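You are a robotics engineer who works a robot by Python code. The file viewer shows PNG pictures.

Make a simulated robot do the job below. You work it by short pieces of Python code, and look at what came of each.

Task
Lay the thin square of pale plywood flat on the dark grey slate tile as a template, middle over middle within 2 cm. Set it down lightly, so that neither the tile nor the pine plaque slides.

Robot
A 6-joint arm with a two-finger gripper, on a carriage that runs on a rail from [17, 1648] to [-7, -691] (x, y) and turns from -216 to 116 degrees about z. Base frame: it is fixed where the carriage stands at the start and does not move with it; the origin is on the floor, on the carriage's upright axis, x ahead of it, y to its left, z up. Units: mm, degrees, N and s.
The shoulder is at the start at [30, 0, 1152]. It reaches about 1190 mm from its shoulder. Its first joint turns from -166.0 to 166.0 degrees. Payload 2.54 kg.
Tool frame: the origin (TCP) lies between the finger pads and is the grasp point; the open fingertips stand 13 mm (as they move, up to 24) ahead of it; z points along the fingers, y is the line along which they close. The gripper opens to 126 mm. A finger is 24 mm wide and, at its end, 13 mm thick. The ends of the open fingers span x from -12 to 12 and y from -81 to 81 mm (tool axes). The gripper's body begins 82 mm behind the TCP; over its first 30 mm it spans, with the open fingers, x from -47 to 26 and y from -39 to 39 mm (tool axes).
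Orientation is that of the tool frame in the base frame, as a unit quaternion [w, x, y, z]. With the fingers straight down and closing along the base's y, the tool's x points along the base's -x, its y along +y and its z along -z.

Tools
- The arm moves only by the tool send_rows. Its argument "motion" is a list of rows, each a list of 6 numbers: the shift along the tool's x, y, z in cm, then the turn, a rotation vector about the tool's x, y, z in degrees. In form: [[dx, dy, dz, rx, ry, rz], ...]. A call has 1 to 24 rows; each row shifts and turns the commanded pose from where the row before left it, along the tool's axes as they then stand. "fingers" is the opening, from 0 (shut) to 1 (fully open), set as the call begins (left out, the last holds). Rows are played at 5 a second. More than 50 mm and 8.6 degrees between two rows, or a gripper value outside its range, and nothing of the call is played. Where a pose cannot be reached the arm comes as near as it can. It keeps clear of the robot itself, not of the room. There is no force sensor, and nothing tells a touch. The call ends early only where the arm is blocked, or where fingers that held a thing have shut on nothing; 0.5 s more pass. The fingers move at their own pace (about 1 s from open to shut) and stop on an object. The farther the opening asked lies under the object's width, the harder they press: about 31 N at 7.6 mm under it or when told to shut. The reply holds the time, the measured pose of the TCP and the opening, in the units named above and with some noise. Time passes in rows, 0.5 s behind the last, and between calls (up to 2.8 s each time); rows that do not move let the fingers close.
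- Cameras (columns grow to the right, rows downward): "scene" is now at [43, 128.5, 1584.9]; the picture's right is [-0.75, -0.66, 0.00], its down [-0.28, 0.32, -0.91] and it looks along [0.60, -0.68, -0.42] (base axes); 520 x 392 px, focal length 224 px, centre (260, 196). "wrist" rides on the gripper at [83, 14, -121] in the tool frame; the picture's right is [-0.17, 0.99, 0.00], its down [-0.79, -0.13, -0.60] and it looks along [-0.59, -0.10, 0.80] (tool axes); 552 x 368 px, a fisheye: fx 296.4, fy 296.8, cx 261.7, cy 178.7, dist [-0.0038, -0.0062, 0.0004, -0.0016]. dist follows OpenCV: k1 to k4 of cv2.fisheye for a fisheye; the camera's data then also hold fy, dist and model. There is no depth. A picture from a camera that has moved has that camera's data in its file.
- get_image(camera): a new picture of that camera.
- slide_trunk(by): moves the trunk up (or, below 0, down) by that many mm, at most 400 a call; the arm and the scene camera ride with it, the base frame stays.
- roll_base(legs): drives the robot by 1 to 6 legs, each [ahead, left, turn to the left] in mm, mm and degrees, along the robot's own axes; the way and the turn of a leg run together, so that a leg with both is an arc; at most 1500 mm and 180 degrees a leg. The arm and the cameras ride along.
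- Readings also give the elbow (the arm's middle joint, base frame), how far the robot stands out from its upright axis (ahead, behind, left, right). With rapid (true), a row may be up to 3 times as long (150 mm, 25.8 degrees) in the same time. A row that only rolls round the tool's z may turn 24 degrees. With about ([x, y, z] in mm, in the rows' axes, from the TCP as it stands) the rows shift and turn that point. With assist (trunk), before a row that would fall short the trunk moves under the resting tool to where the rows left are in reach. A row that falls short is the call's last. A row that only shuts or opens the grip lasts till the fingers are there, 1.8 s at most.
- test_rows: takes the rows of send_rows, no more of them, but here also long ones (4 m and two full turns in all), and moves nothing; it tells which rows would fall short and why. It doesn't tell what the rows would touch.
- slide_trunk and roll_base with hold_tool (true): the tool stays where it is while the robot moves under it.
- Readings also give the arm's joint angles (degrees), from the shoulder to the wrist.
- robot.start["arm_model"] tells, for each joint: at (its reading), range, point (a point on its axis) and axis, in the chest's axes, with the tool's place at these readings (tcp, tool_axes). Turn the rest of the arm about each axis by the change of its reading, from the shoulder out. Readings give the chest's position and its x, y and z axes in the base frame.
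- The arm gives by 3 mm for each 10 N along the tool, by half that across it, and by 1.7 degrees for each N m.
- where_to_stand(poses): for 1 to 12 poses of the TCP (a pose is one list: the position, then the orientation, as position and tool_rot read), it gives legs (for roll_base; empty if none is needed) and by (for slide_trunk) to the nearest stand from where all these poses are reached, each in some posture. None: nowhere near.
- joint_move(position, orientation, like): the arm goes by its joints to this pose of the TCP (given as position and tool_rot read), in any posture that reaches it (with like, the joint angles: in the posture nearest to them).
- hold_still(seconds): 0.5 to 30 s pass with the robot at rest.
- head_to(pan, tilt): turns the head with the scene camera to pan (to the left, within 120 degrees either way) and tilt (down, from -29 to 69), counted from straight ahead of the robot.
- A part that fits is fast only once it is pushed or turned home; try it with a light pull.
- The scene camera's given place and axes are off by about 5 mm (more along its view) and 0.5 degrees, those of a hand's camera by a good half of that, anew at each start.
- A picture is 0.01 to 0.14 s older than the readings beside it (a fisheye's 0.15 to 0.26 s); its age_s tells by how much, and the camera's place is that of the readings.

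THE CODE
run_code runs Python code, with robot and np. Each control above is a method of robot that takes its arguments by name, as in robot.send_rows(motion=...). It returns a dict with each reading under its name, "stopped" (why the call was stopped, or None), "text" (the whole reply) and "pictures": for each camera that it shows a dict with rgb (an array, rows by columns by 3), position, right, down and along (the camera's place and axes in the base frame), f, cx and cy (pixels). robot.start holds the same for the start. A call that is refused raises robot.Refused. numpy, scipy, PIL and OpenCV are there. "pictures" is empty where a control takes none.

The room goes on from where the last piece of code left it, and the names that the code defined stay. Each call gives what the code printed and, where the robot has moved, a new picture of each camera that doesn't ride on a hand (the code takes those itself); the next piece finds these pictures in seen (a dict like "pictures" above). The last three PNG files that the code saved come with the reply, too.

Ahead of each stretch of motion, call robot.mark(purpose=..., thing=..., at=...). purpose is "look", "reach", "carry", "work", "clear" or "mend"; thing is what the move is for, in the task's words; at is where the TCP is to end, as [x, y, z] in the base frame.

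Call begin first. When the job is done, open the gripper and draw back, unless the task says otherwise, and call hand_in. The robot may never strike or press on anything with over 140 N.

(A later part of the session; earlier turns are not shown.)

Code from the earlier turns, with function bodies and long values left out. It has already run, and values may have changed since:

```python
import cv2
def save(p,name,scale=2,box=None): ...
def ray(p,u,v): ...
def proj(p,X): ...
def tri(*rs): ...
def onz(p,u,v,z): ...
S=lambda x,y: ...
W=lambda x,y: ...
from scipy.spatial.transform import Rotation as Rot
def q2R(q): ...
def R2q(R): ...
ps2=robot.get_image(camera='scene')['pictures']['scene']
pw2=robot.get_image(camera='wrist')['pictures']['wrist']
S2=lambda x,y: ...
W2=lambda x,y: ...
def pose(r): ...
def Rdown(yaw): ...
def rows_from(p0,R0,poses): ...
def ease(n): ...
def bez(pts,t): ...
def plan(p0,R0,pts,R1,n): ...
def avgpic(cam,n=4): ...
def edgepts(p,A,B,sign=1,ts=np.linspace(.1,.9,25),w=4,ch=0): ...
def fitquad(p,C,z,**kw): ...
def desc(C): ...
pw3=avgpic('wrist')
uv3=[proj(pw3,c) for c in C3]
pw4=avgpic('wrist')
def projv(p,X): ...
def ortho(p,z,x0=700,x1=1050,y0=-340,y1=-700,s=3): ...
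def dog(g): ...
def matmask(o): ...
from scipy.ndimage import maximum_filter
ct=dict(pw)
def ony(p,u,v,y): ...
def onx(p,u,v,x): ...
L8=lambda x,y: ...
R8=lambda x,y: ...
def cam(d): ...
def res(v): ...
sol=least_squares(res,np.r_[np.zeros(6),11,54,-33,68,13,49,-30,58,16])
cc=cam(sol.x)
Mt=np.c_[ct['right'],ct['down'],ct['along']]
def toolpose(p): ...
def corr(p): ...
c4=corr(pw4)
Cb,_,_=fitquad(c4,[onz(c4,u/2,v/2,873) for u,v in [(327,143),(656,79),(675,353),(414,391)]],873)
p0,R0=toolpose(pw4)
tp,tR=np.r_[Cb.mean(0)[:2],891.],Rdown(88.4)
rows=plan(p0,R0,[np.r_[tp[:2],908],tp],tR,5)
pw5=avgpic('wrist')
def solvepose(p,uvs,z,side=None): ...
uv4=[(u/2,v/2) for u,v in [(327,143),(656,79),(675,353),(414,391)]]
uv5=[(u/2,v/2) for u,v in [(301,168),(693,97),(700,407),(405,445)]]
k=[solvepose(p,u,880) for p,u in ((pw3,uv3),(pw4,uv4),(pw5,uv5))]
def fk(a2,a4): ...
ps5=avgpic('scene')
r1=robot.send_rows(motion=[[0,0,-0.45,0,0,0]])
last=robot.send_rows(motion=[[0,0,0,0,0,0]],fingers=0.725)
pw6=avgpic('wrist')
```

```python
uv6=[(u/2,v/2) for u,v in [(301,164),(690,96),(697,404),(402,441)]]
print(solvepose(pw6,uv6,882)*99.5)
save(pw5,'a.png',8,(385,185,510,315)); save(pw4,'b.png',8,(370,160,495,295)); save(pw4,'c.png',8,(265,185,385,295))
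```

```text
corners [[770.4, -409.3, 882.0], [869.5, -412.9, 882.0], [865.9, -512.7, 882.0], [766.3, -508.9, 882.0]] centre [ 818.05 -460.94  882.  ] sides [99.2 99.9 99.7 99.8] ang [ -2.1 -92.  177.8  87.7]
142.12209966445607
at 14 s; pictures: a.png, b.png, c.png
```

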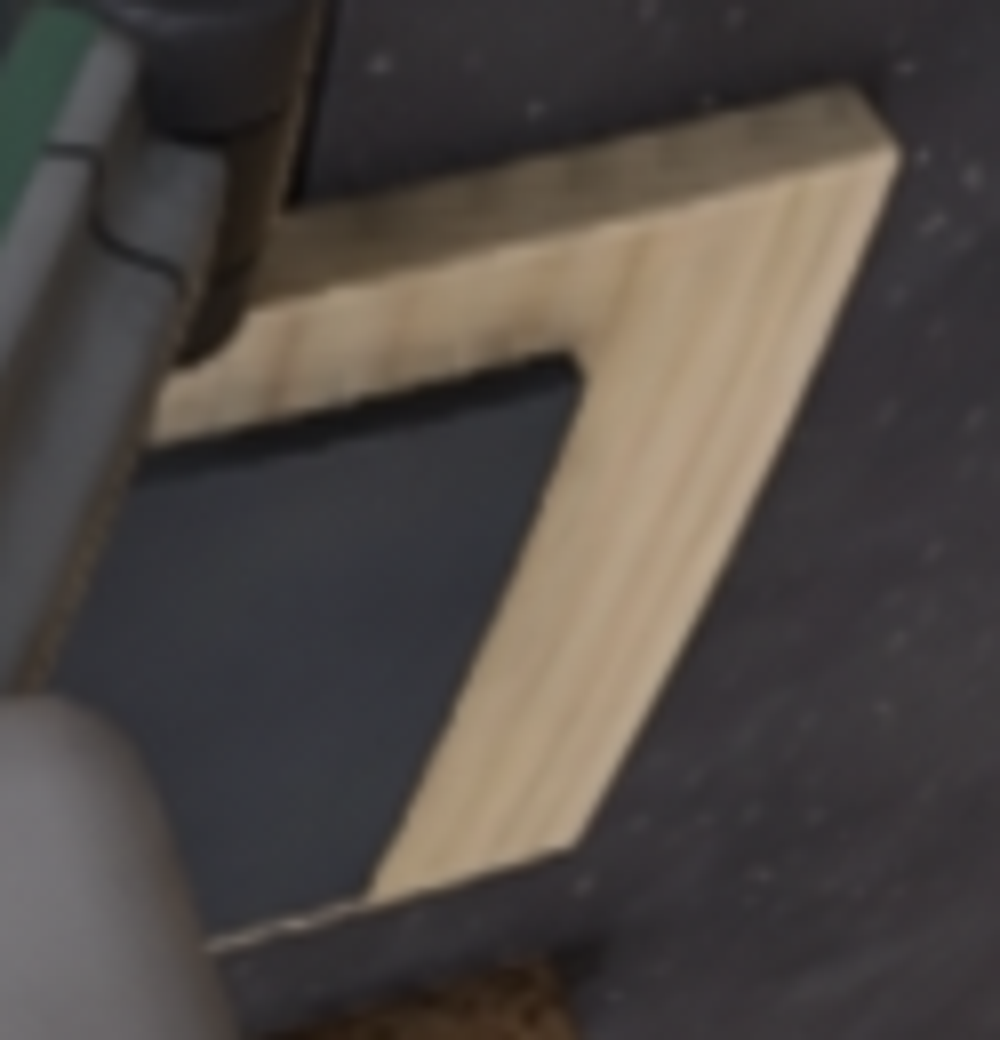

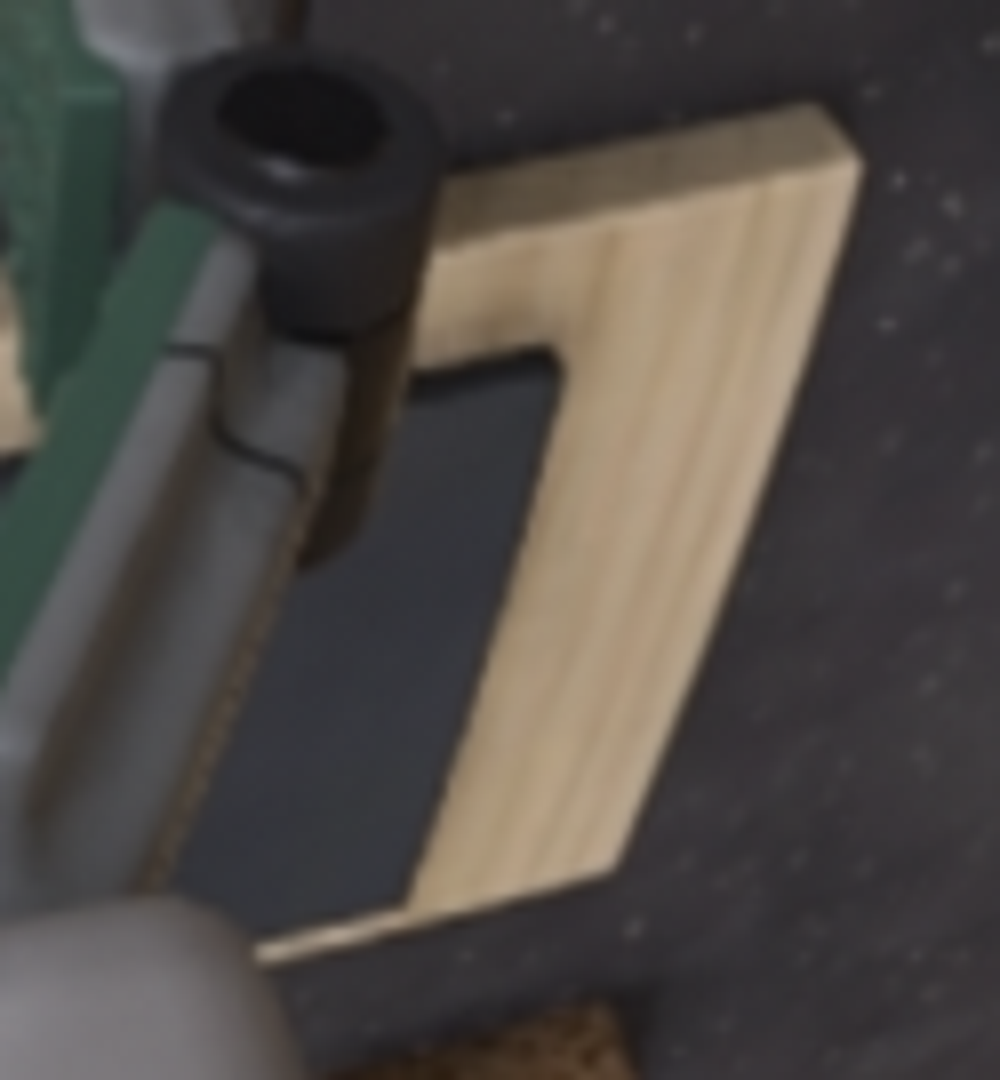

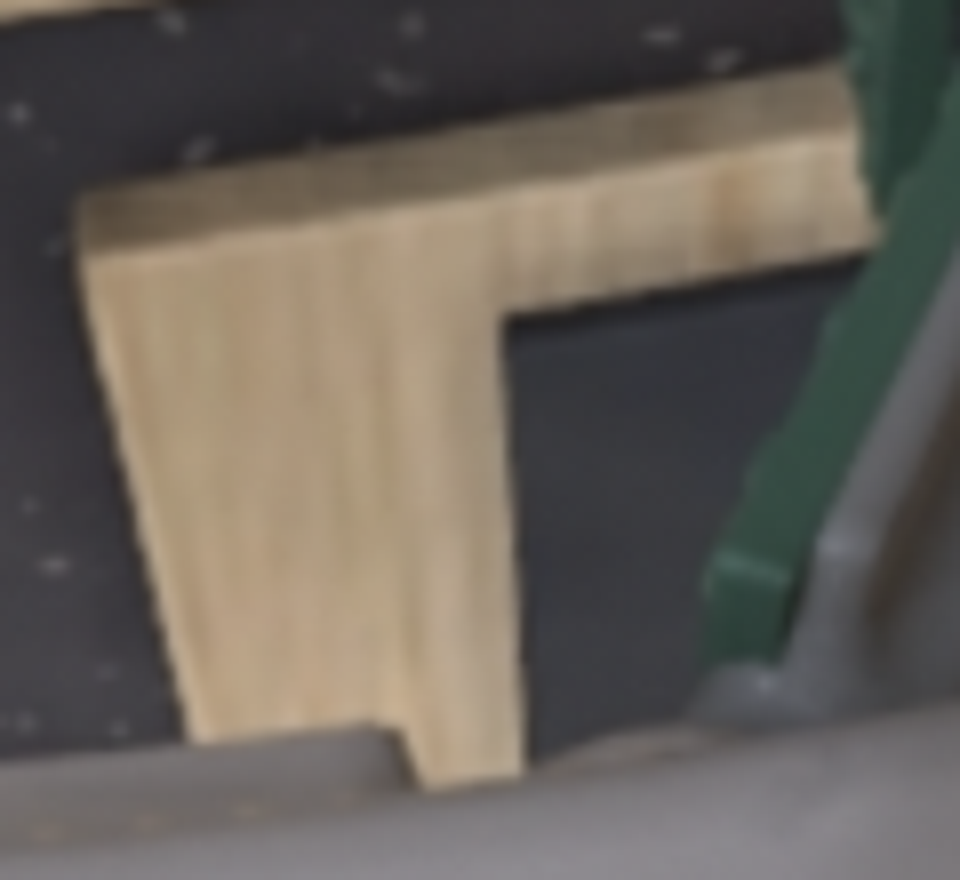

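```python
ZT=879.5; ZP=ZT+3
def anchor(p,uvs):
    c=corr(p); Cq,_,_=fitquad(c,[onz(c,*u,ZP) for u in uvs],ZP); s=np.mean([np.linalg.norm(Cq[(i+1)%4]-Cq[i]) for i in (0,2)])
    c['position']=c['position'].copy(); c['position'][2]=ZP+(c['position'][2]-ZP)*99.5/s
    Cq,_,_=fitquad(c,[onz(c,*u,ZP) for u in uvs],ZP); desc(Cq); return c
a3,a4,a5=anchor(pw3,uv3),anchor(pw4,uv4),anchor(pw5,uv5)
def height(p,ub,ut,zb):
    B=onz(p,*ub,zb); o,d=ray(p,*ut); t=np.linalg.norm((B-o)[:2])/np.linalg.norm(d[:2]); return (o+t*d)[2]-zb
A5=lambda x,y:(385+x/8,185+y/8);B4=lambda x,y:(370+x/8,160+y/8);C4=lambda x,y:(265+x/8,185+y/8);Z3=lambda x,y:(260+x/6,115+y/6)
print('plaque',height(a5,A5(853,80),A5(903,148),ZT),height(a4,B4(815,100),B4(865,158),ZT),height(a4,C4(78,192),C4(80,262),ZT))
print('tile',height(a5,A5(569,350),A5(586,378),ZT+12),height(a4,B4(550,345),B4(566,370),ZT+12),height(a4,C4(502,320),C4(506,349),ZT+12))
zt=ZT+16.5
print('p3',onz(a3,*Z3(309,315),ZT+12),onz(a3,*Z3(339,720),zt))
print('p4',onz(a4,*C4(502,320),ZT+12),onz(a4,*B4(550,345),ZT+12),onz(a4,*B4(408,908),zt))
print('p5',onz(a5,*A5(569,350),ZT+12),onz(a5,*A5(366,900),zt))
print('plq fl top',tri(ray(a3,*Z3(1050,135)),ray(a5,*A5(903,148))),'nl top',tri(ray(a3,*Z3(57,265)),ray(a4,*C4(80,262))))
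c2=corr(pw2); print('p2',[onz(c2,*W2(*u),z) for u,z in [((214,485),ZT+12),((578,434),ZT+12),((563,660),zt),((236,707),zt)]])
```

```text
corners [[773.3, -408.6, 882.5], [872.5, -413.4, 882.5], [867.8, -512.9, 882.5], [768.2, -508.1, 882.5]] centre [ 820.45 -460.73  882.5 ] sides [99.2 99.7 99.8 99.6] ang [ -2.8 -92.7 177.2  87. ]
corners [[770.9, -409.8, 882.5], [870.2, -413.1, 882.5], [866.9, -512.9, 882.5], [767.2, -509.5, 882.5]] centre [ 818.79 -461.34  882.5 ] sides [99.3 99.8 99.7 99.8] ang [ -1.9 -91.9 178.1  87.9]
corners [[770.9, -409.9, 882.5], [870.2, -413.0, 882.5], [866.9, -512.9, 882.5], [767.4, -509.8, 882.5]] centre [ 818.83 -461.43  882.5 ] sides [ 99.4  99.9  99.6 100. ] ang [ -1.8 -91.9 178.2  88. ]
plaque 10.574868378869496 10.88441561086006 10.003434748466816
tile 3.9114116897222857 4.043853443734861 3.9359600365221468
p3 [ 854.99 -551.54  891.5 ] [ 851.9  -649.03  896.  ]
p4 [ 854.93 -552.6   891.5 ] [ 954.16 -553.92  891.5 ] [ 953.44 -653.62  896.  ]
p5 [ 954.64 -553.9   891.5 ] [ 954.1 -654.7  896. ]
plq fl top (array([ 994.34, -539.05,  890.19]), [np.float64(0.5254382929909951), np.float64(0.5254327095626179)]) nl top (array([ 815.55, -531.  ,  895.24]), [np.float64(0.2603706681794841), np.float64(0.26036799124437526)])
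p2 [array([ 857.  , -649.96,  891.5 ]), array([ 858.96, -550.91,  891.5 ]), array([ 955.36, -553.64,  896.  ]), array([ 953.87, -651.86,  896.  ])]
at 14 s; pictures: none, as the robot has not moved
```

```python
cp,cR=np.array([818.2,-462.8,896.7]),q2R(last['tool_rot'])
tp=np.array([824,-472,938.])
rows=plan(cp,cR,[[818.2,-462.8,925],tp],cR,6)
robot.mark(purpose='carry',thing='thin square of pale plywood',at=[904.5,-605,915.5])
last=robot.send_rows(motion=rows); print(last['text']); cp=tp
pw7=avgpic('wrist'); save(pw7,'w.png'); print(toolpose(pw7)[0])
```

```text
time: 15.4
position: [823.6, -470.9, 938.9]
tool_rot: [0.001, 0.719, 0.695, -0.001]
finger_gap: 93.7
joint angles: [-13.2, 56.7, 0.0, 122.9, 0.0, 90.0, 104.6]
elbow: [390.9, -571.3, 1399.6]
joints allow a turn about the tool's z of: [60.0, -270.0]
trunk travel left (down, up): [-372.0, 118.0]
robot x, y, heading: [-5.0, -653.9, -0.6]
stands out: [894.0, 238.0, 2531.0, 270.0]
chest position: [-7.7, -651.9, 1152.0]
chest axes: [[1.0, -0.0079, 0.0], [0.0079, 1.0, 0.0], [0.0, 0.0, 1.0]]
head pan, tilt: [-2.1, 38.0]
[ 823.09 -472.61  937.59]
at 15 s; pictures: scene, w.png
```

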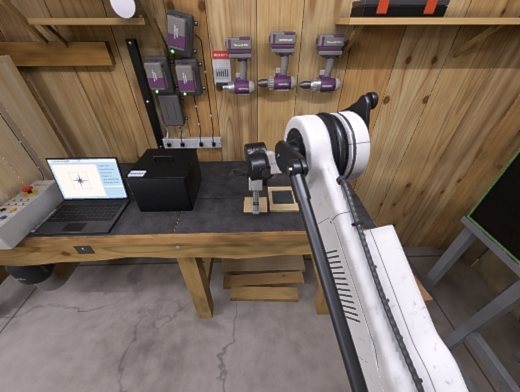

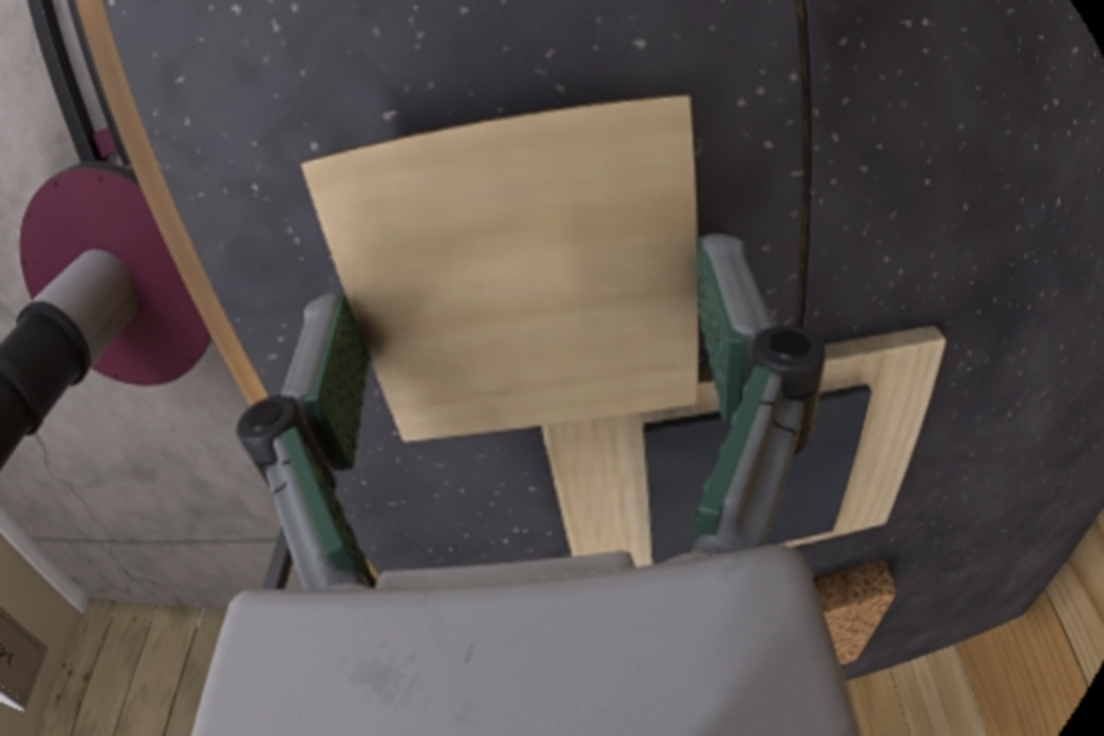

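```python
tp=np.array([904.7,-605.3,928.]); tR=Rot.from_euler('z',0.9,degrees=True)*cR
rows=plan(cp,cR,[[835,-490,946],[904.7,-605.3,950],tp],tR,11)
print(robot.test_rows(motion=rows)['text'])
robot.mark(purpose='carry',thing='thin square of pale plywood',at=[904.7,-605.3,915.5])
last=robot.send_rows(motion=rows); print(last['text']); cp,cR=tp,tR
pw8=avgpic('wrist'); save(pw8,'w.png'); print(toolpose(pw8)[0])
```

```text
every row is in reach
time: 18.0
position: [904.8, -605.7, 928.7]
tool_rot: [0.0, 0.713, 0.702, 0.002]
finger_gap: 93.7
joint angles: [-3.5, 65.6, 0.0, 114.9, 0.2, 89.8, 93.9]
elbow: [431.0, -630.6, 1333.7]
joints allow a turn about the tool's z of: [70.0, -260.0]
trunk travel left (down, up): [-372.0, 118.0]
robot x, y, heading: [-5.0, -653.9, -0.6]
stands out: [976.0, 238.0, 2531.0, 270.0]
chest position: [-7.7, -651.8, 1152.0]
chest axes: [[1.0, -0.0079, 0.0], [0.0079, 1.0, 0.0], [0.0, 0.0, 1.0]]
head pan, tilt: [-2.1, 38.0]
[ 905.1  -605.01  927.42]
at 18 s; pictures: scene, w.png
```

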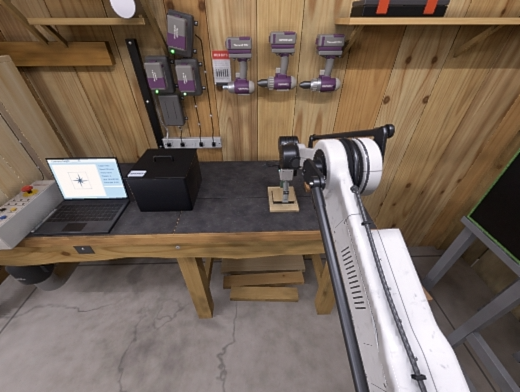

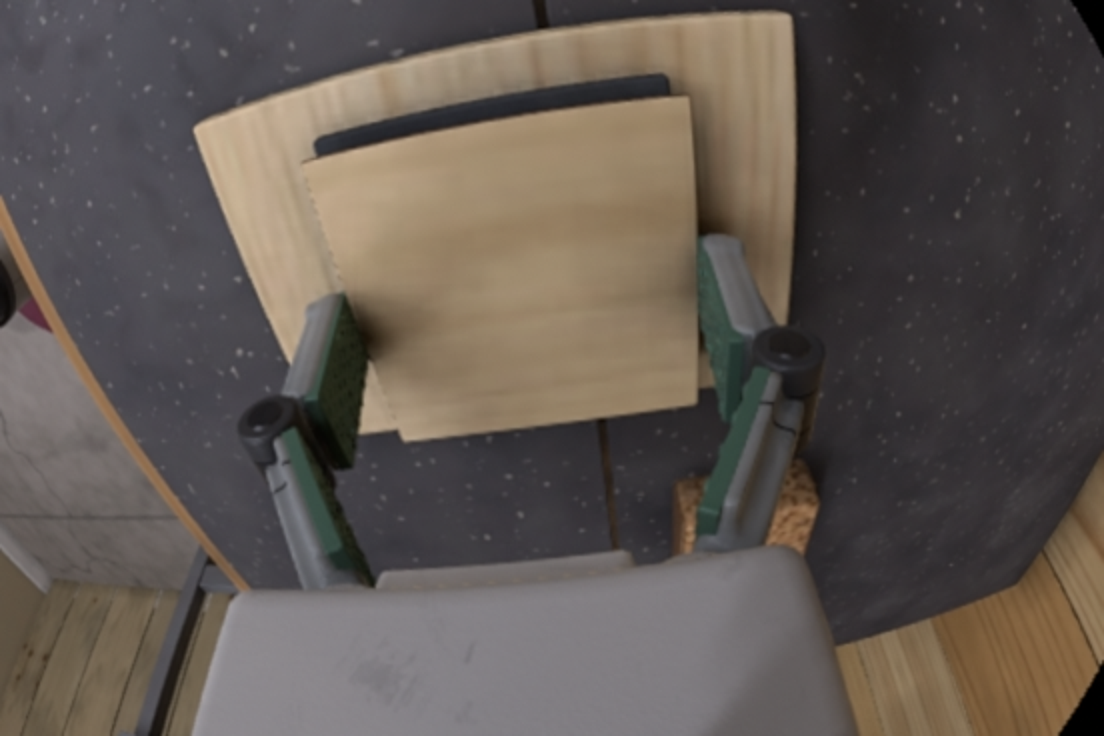

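```python
c8=corr(pw8); zc=c8['position'][2]
save(pw8,'a.png',12,(90,50,175,100)); save(pw8,'b.png',12,(320,0,405,60))
zp=zc-142.1
print('ply',zp,onz(c8,*uv6[0],zp),onz(c8,*uv6[1],zp))
for z in (891,893,895,897):
    a,b=onz(c8,312/2,138/2,z),onz(c8,668/2,73/2,z); print('tile',z,a,b,np.linalg.norm(a-b))
for z in (887,890,893):
    a,b=onz(c8,192/2,128/2,z),onz(c8,793/2,14/2,z); print('plq',z,a,b,np.linalg.norm(a-b))
a,b=onz(a4,*C4(80,262),890),onz(a4,*B4(865,158),890); print(a,b,np.linalg.norm(a-b))
# bench speckles: scale against the grasp picture
def speck(pa,pb,z0,box=(700,1150,-440,-760)):
    oa,ob=ortho(pa,z0,*box),ortho(pb,z0,*box)
    da,db=[dog(cv2.cvtColor(o,cv2.COLOR_RGB2GRAY).astype(np.float32)) for o in (oa,ob)]
    m=cv2.erode((matmask(oa)&matmask(ob)).astype(np.uint8),np.ones((31,31)))
    M=[]
    for y,x in np.argwhere((da==maximum_filter(da,25))&(da>2.5)&(m>0)):
        if min(x,y)<32 or y>da.shape[0]-33 or x>da.shape[1]-33: continue
        R=cv2.matchTemplate(db[y-30:y+31,x-30:x+31],da[y-15:y+16,x-15:x+16],cv2.TM_CCOEFF_NORMED)
        j,i=np.unravel_index(R.argmax(),R.shape)
        if R.max()<.85 or min(i,j)<1 or max(i,j)>29: continue
        sx=.5*(R[j,i-1]-R[j,i+1])/(R[j,i-1]-2*R[j,i]+R[j,i+1]); sy=.5*(R[j-1,i]-R[j+1,i])/(R[j-1,i]-2*R[j,i]+R[j+1,i])
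        M.append([box[0]+x/3,box[2]-y/3,box[0]+(x+i+sx-15)/3,box[2]-(y+j+sy-15)/3])
    M=np.array(M); Aff,inl=cv2.estimateAffinePartial2D(M[:,:2].copy(),M[:,2:].copy(),ransacReprojThreshold=1.0); inl=inl.ravel()>0
    sc=np.hypot(Aff[0,0],Aff[1,0]); return sc,len(M),inl.sum(),(M[inl,2:]-M[inl,:2]).mean(0),np.degrees(np.arctan2(Aff[1,0],Aff[0,0])),'h_a',pa['position'][2]-z0,'h_b',(pb['position'][2]-z0)/sc
a6=anchor(pw6,uv6)
print(speck(a6,c8,ZT)); print(speck(a4,c8,ZT)); print(speck(a4,a6,ZT,(700,1150,-340,-700)))
```

```text
ply 908.4092945636911 [ 856.75 -552.72  908.41] [ 955.8  -554.83  908.41]
tile 891 [ 854.84 -550.05  891.  ] [ 954.67 -551.82  891.  ] 99.84604480569286
tile 893 [ 855.66 -549.68  893.  ] [ 954.24 -551.43  893.  ] 98.59412973605632
tile 895 [ 856.48 -549.31  895.  ] [ 953.81 -551.04  895.  ] 97.34221466641979
tile 897 [ 857.31 -548.95  897.  ] [ 953.38 -550.65  897.  ] 96.09029959678314
plq 887 [ 815.74 -535.49  887.  ] [ 994.44 -537.8   887.  ] 178.71032914388297
plq 890 [ 817.66 -535.22  890.  ] [ 993.08 -537.49  890.  ] 175.43142693308047
plq 893 [ 819.58 -534.95  893.  ] [ 991.72 -537.18  893.  ] 172.15252472227783
[ 815.05 -536.12  890.  ] [ 994.36 -538.75  890.  ] 179.32685422280534
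corners [[770.4, -409.3, 882.5], [869.5, -412.9, 882.5], [866.0, -512.8, 882.5], [766.3, -509.0, 882.5]] centre [ 818.04 -461.01  882.5 ] sides [ 99.3 100.   99.7  99.8] ang [ -2.1 -92.  177.8  87.7]
(np.float64(0.9753510788012466), 29, np.int64(29), array([0.25, 1.57]), np.float64(-0.06950581643491835), 'h_a', np.float64(145.1220996644572), 'h_b', np.float64(175.3310149345093))
(np.float64(0.9771308886799304), 49, np.int64(45), array([0.99, 1.69]), np.float64(-0.010079881900033592), 'h_a', np.float64(174.47568054735098), 'h_b', np.float64(175.01165559786847))
(np.float64(1.0009426240193233), 131, np.int64(130), array([0.55, 0.06]), np.float64(0.07084040170531625), 'h_a', np.float64(174.47568054735098), 'h_b', np.float64(144.9854329129415))
at 18 s; pictures: a.png, b.png
```

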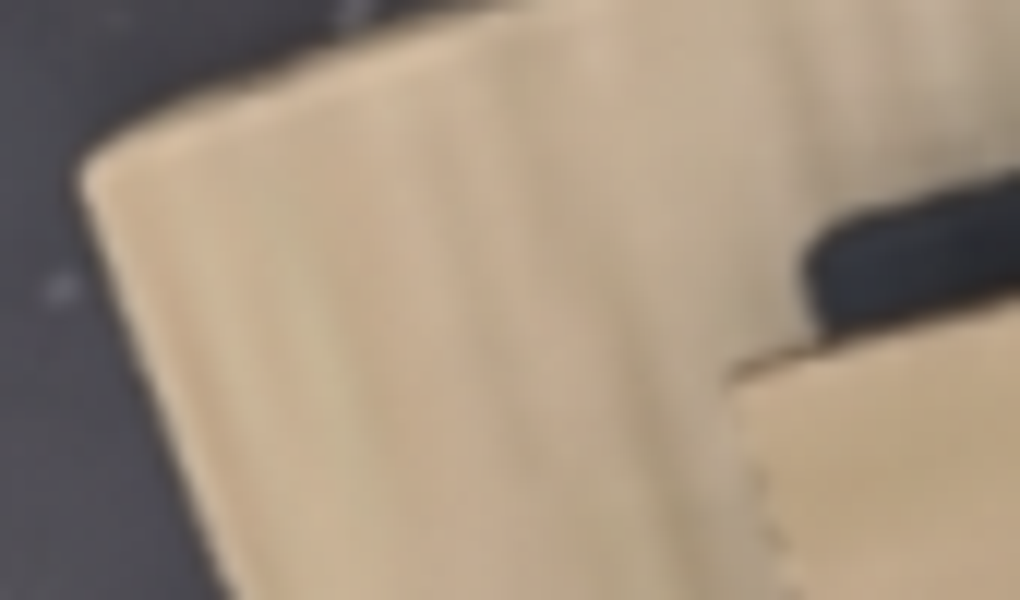

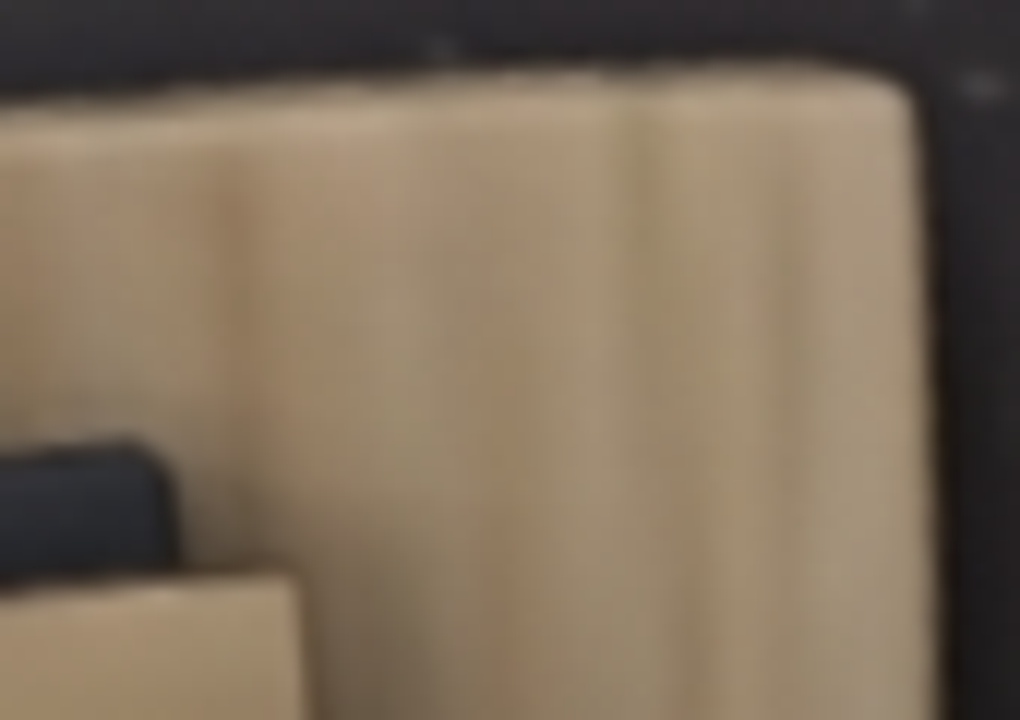

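```python
d=np.array([-1.5,2.1,0])
steps=[(0.5,2.5),(0.9,7),(1,11),(1,13.3),(1,14.5),(1,15.2)]
poses=[(cp+d*a-np.array([0,0,h]),cR) for a,h in steps]
rows=rows_from(cp,cR,poses)
robot.mark(purpose='carry',thing='thin square of pale plywood',at=[float(v) for v in poses[-1][0]])
last=robot.send_rows(motion=rows); print(last['text']); cp=poses[-1][0]
pw9=avgpic('wrist'); save(pw9,'w.png'); print(toolpose(pw9)[0])
c9=corr(pw9); print(speck(a6,c9,ZT)); print(speck(a4,c9,ZT))
save(pw9,'a.png',12,(120,55,205,105)); save(pw9,'b.png',12,(300,25,385,75))
```

```text
time: 19.4
position: [902.6, -602.4, 916.8]
tool_rot: [0.0, 0.713, 0.702, 0.001]
finger_gap: 93.7
joint angles: [-3.7, 66.3, 0.0, 115.7, 0.1, 89.9, 94.1]
elbow: [433.2, -630.5, 1334.6]
joints allow a turn about the tool's z of: [70.0, -260.0]
trunk travel left (down, up): [-372.0, 118.0]
robot x, y, heading: [-5.0, -654.0, -0.6]
stands out: [975.0, 237.0, 2531.0, 270.0]
chest position: [-8.3, -651.9, 1152.1]
chest axes: [[1.0, -0.0079, 0.0006], [0.0079, 1.0, 0.0], [-0.0006, 0.0, 1.0]]
head pan, tilt: [-2.1, 38.0]
[ 904.47 -603.19  917.29]
(np.float64(0.9806064046629623), 33, np.int64(32), array([0.79, 0.45]), np.float64(-0.02783425086203356), 'h_a', np.float64(145.1220996644572), 'h_b', np.float64(164.0920645105727))
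(np.float64(0.981895264352926), 57, np.int64(52), array([1.88, 0.48]), np.float64(0.01668909330204768), 'h_a', np.float64(174.47568054735098), 'h_b', np.float64(163.876673261558))
at 19 s; pictures: scene, w.png, a.png, b.png
```

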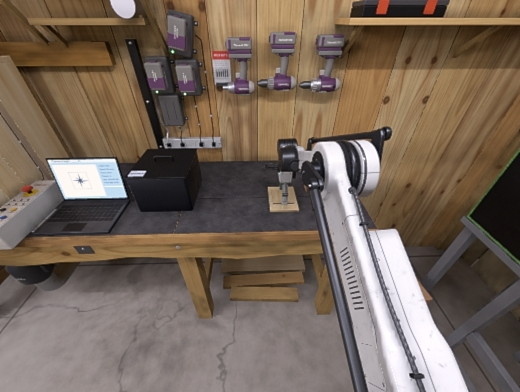

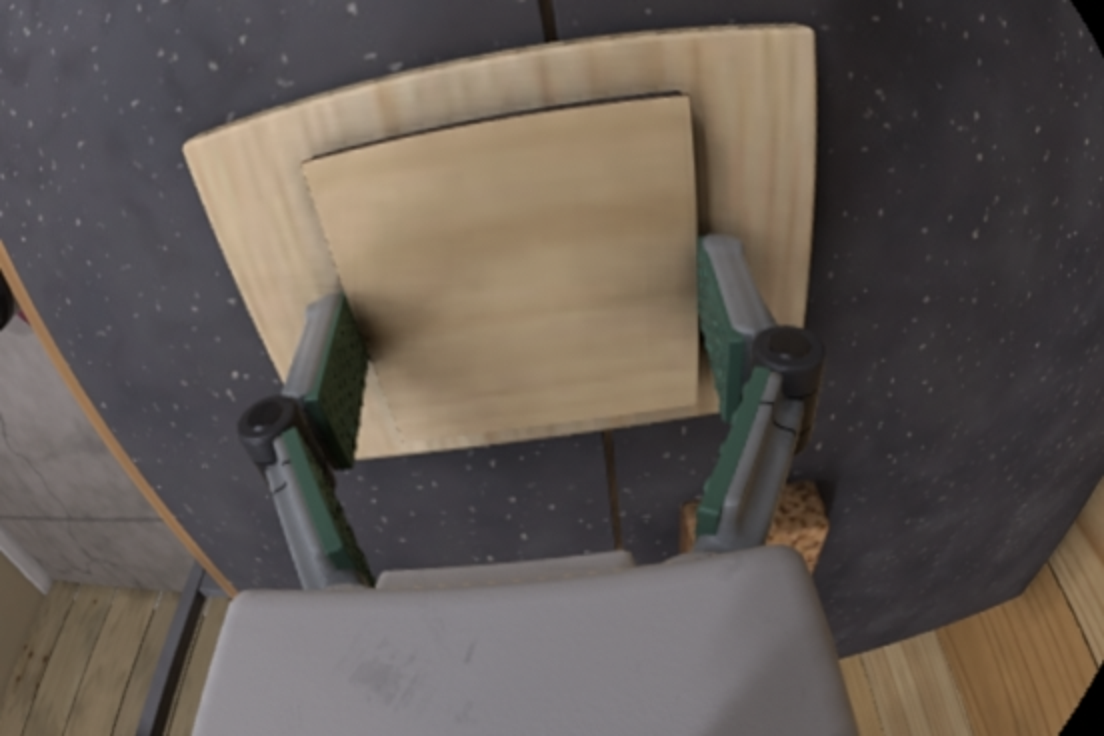

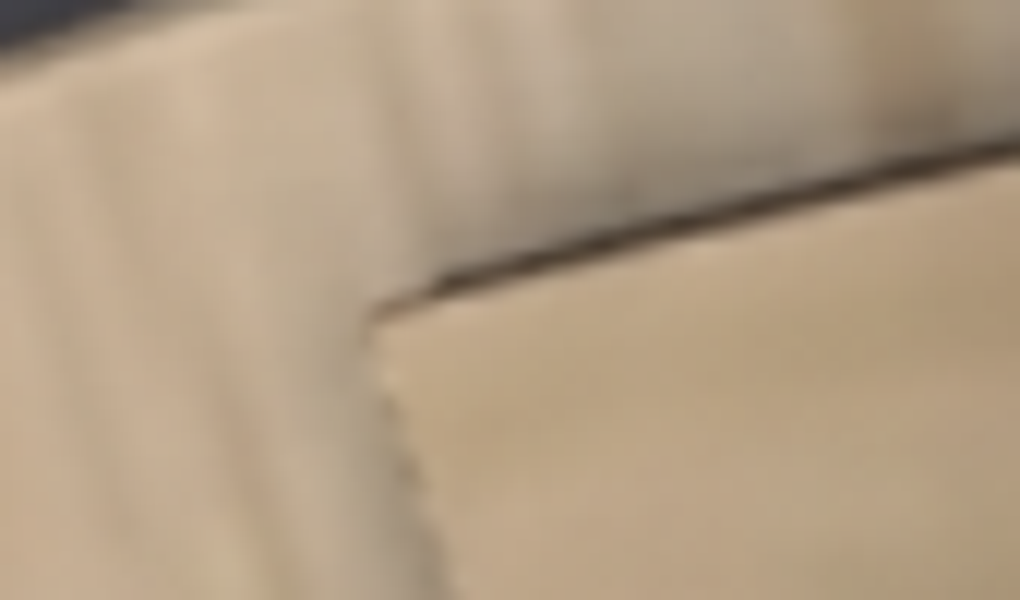

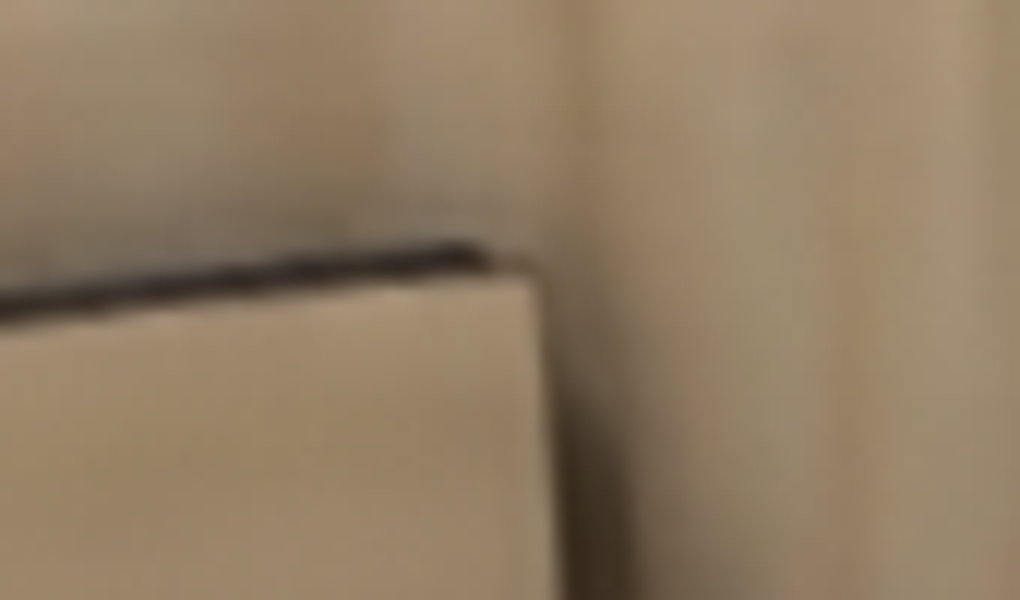

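```python
robot.mark(purpose='clear',thing='thin square of pale plywood',at=[870,-603,1030])
r1=robot.send_rows(motion=[[0,0,-0.35,0,0,0]]); print(r1['position'],r1['finger_gap'],r1['chest axes'][0]); cp=cp+[0,0,3.5]
tp=np.array([870,-603,1030.])
rows=[[0]*6]*2+plan(cp,cR,[cp+[0,0,70],tp],cR,7)
last=robot.send_rows(motion=rows,fingers=1.0); print(last['text']); cp=tp
pw10=avgpic('wrist'); save(pw10,'w.png'); ps10=avgpic('scene'); save(ps10,'sz.png',8,(200,150,330,250))
save(pw10,'wz.png',5,(140,0,400,170))
```

```text
[902.6, -602.4, 916.6] 93.7 [1.0, -0.0078, 0.0002]
time: 22.5
position: [869.0, -602.7, 1029.7]
tool_rot: [-0.003, 0.713, 0.701, 0.0]
finger_gap: 124.9
joint angles: [-3.8, 54.2, 0.0, 111.0, 0.2, 90.2, 94.2]
elbow: [385.5, -629.3, 1413.3]
joints allow a turn about the tool's z of: [70.0, -260.0]
trunk travel left (down, up): [-372.0, 118.0]
robot x, y, heading: [-5.0, -654.0, -0.6]
stands out: [956.0, 238.0, 2531.0, 270.0]
chest position: [-7.7, -651.9, 1152.0]
chest axes: [[1.0, -0.0079, 0.0], [0.0079, 1.0, 0.0], [0.0, 0.0, 1.0]]
head pan, tilt: [-2.1, 38.0]
at 23 s; pictures: scene, w.png, sz.png, wz.png
```

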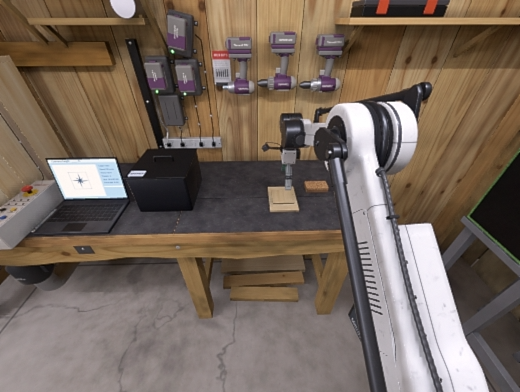

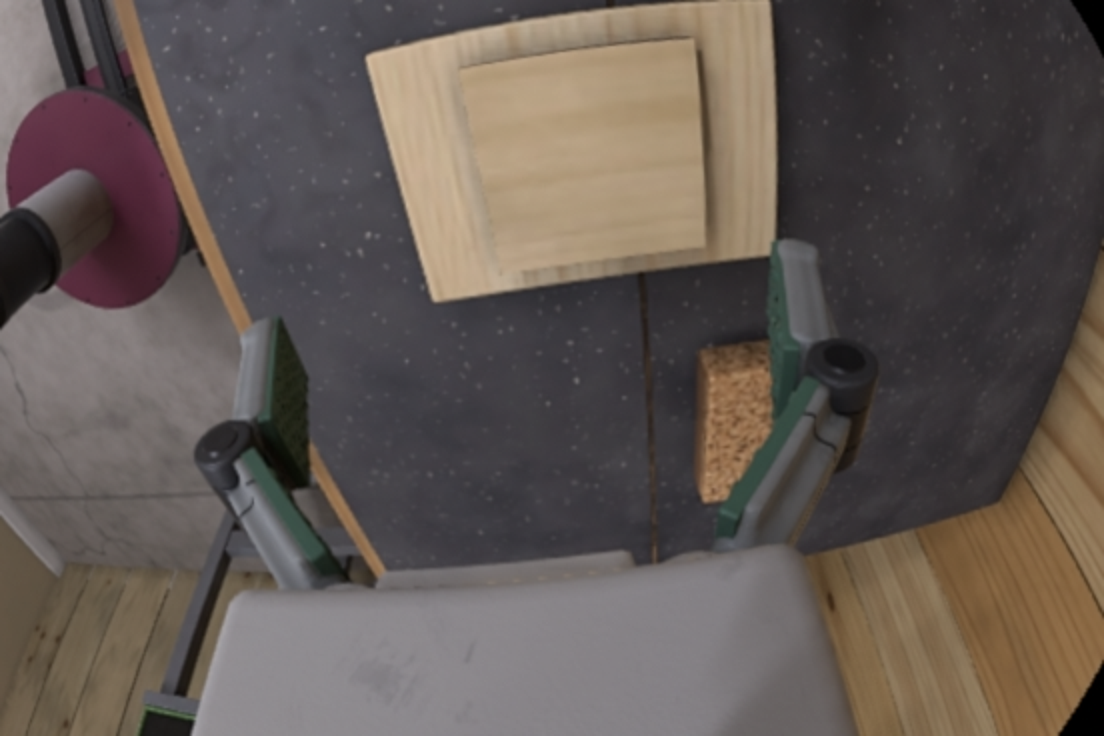

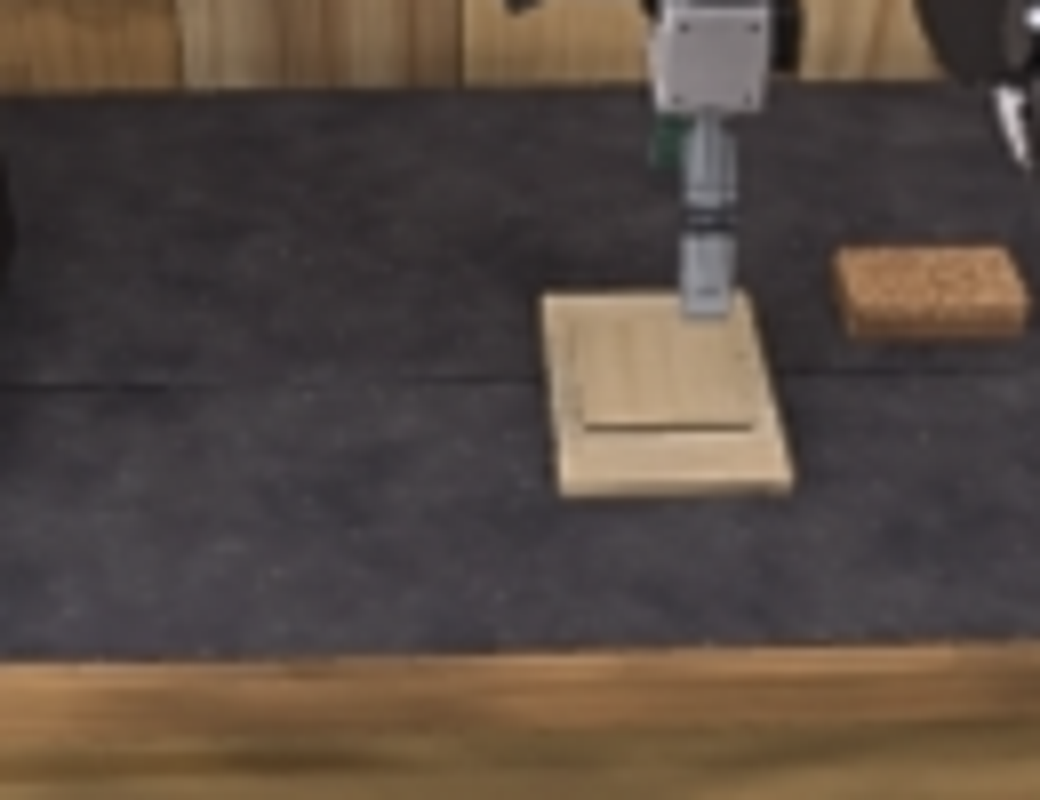

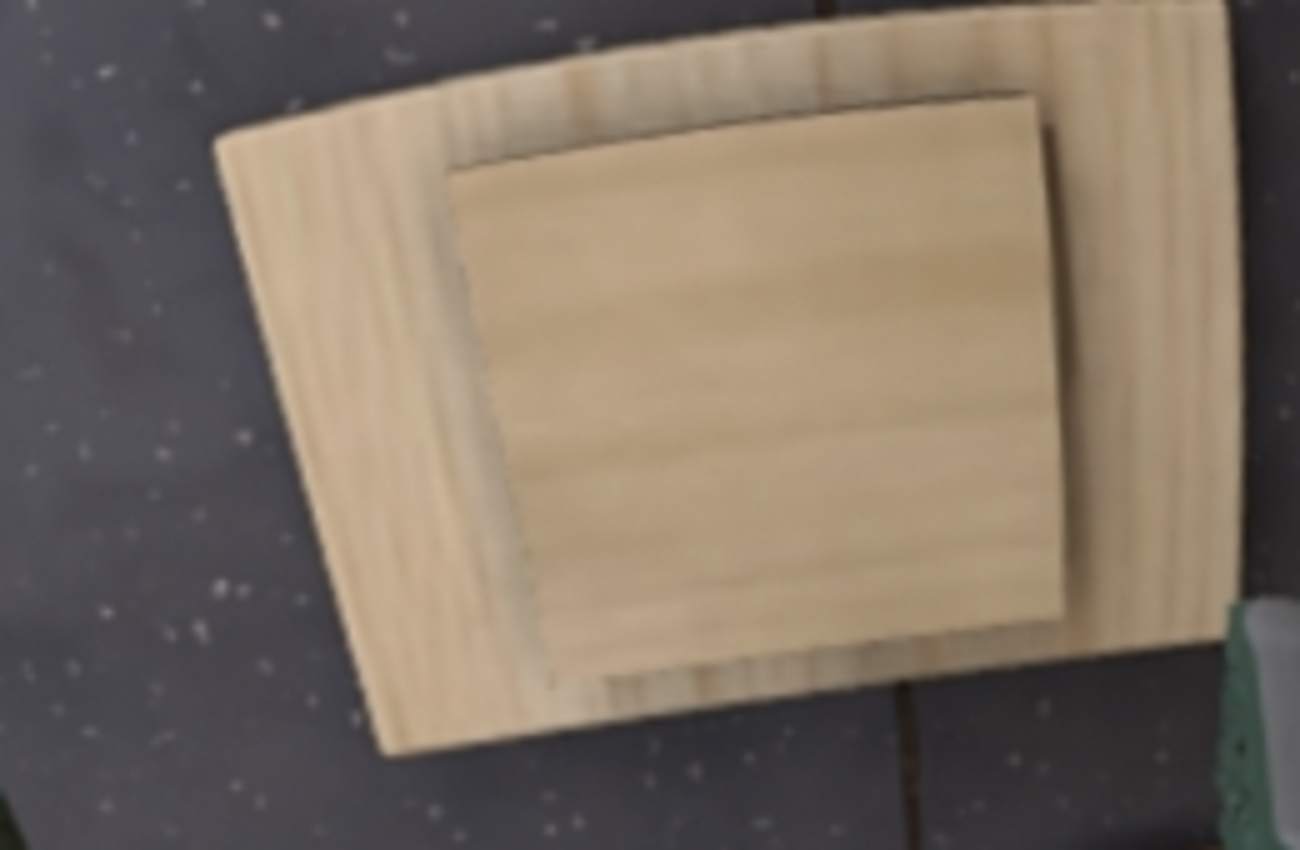

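```python
c10=corr(pw10); Z=lambda x,y:(140+x/5,y/5)
desc(np.array([onz(c10,*Z(*u),897) for u in [(447,173),(1035,94),(1063,618),(551,686)]]))
print('plaque',[onz(c10,*Z(*u),888) for u in [(212,142),(384,758)]],[onz(a3,*Z3(*u),890) for u in [(57,265),(152,777)]])
a=cv2.cvtColor(ps2['rgb'][206:216,264:304],cv2.COLOR_RGB2GRAY).astype(float); b=cv2.cvtColor(ps10['rgb'][206:216,264:304],cv2.COLOR_RGB2GRAY).astype(float)
from scipy.ndimage import center_of_mass
print([center_of_mass(np.clip((g-g.min())/(g.max()-g.min())-.3,0,.3)) for g in (a,b)])
```

```text
corners [[851.7, -552.3, 897.0], [952.4, -553.8, 897.0], [950.4, -656.0, 897.0], [848.7, -653.8, 897.0]] centre [ 900.84 -604.    897.  ] sides [100.7 102.2 101.7 101.5] ang [ -0.9 -91.1 178.8  88.3]
plaque [array([ 811.18, -537.5 ,  888.  ]), array([ 809.4 , -668.54,  888.  ])] [array([ 814.81, -534.33,  890.  ]), array([ 811.51, -664.99,  890.  ])]
[(np.float64(2.288573342263898), np.float64(18.007528466175486)), (np.float64(2.207657165710418), np.float64(19.1496977434588))]
at 23 s; pictures: none, as the robot has not moved
```

Request:
hand_in()

```text
Handed in.
```

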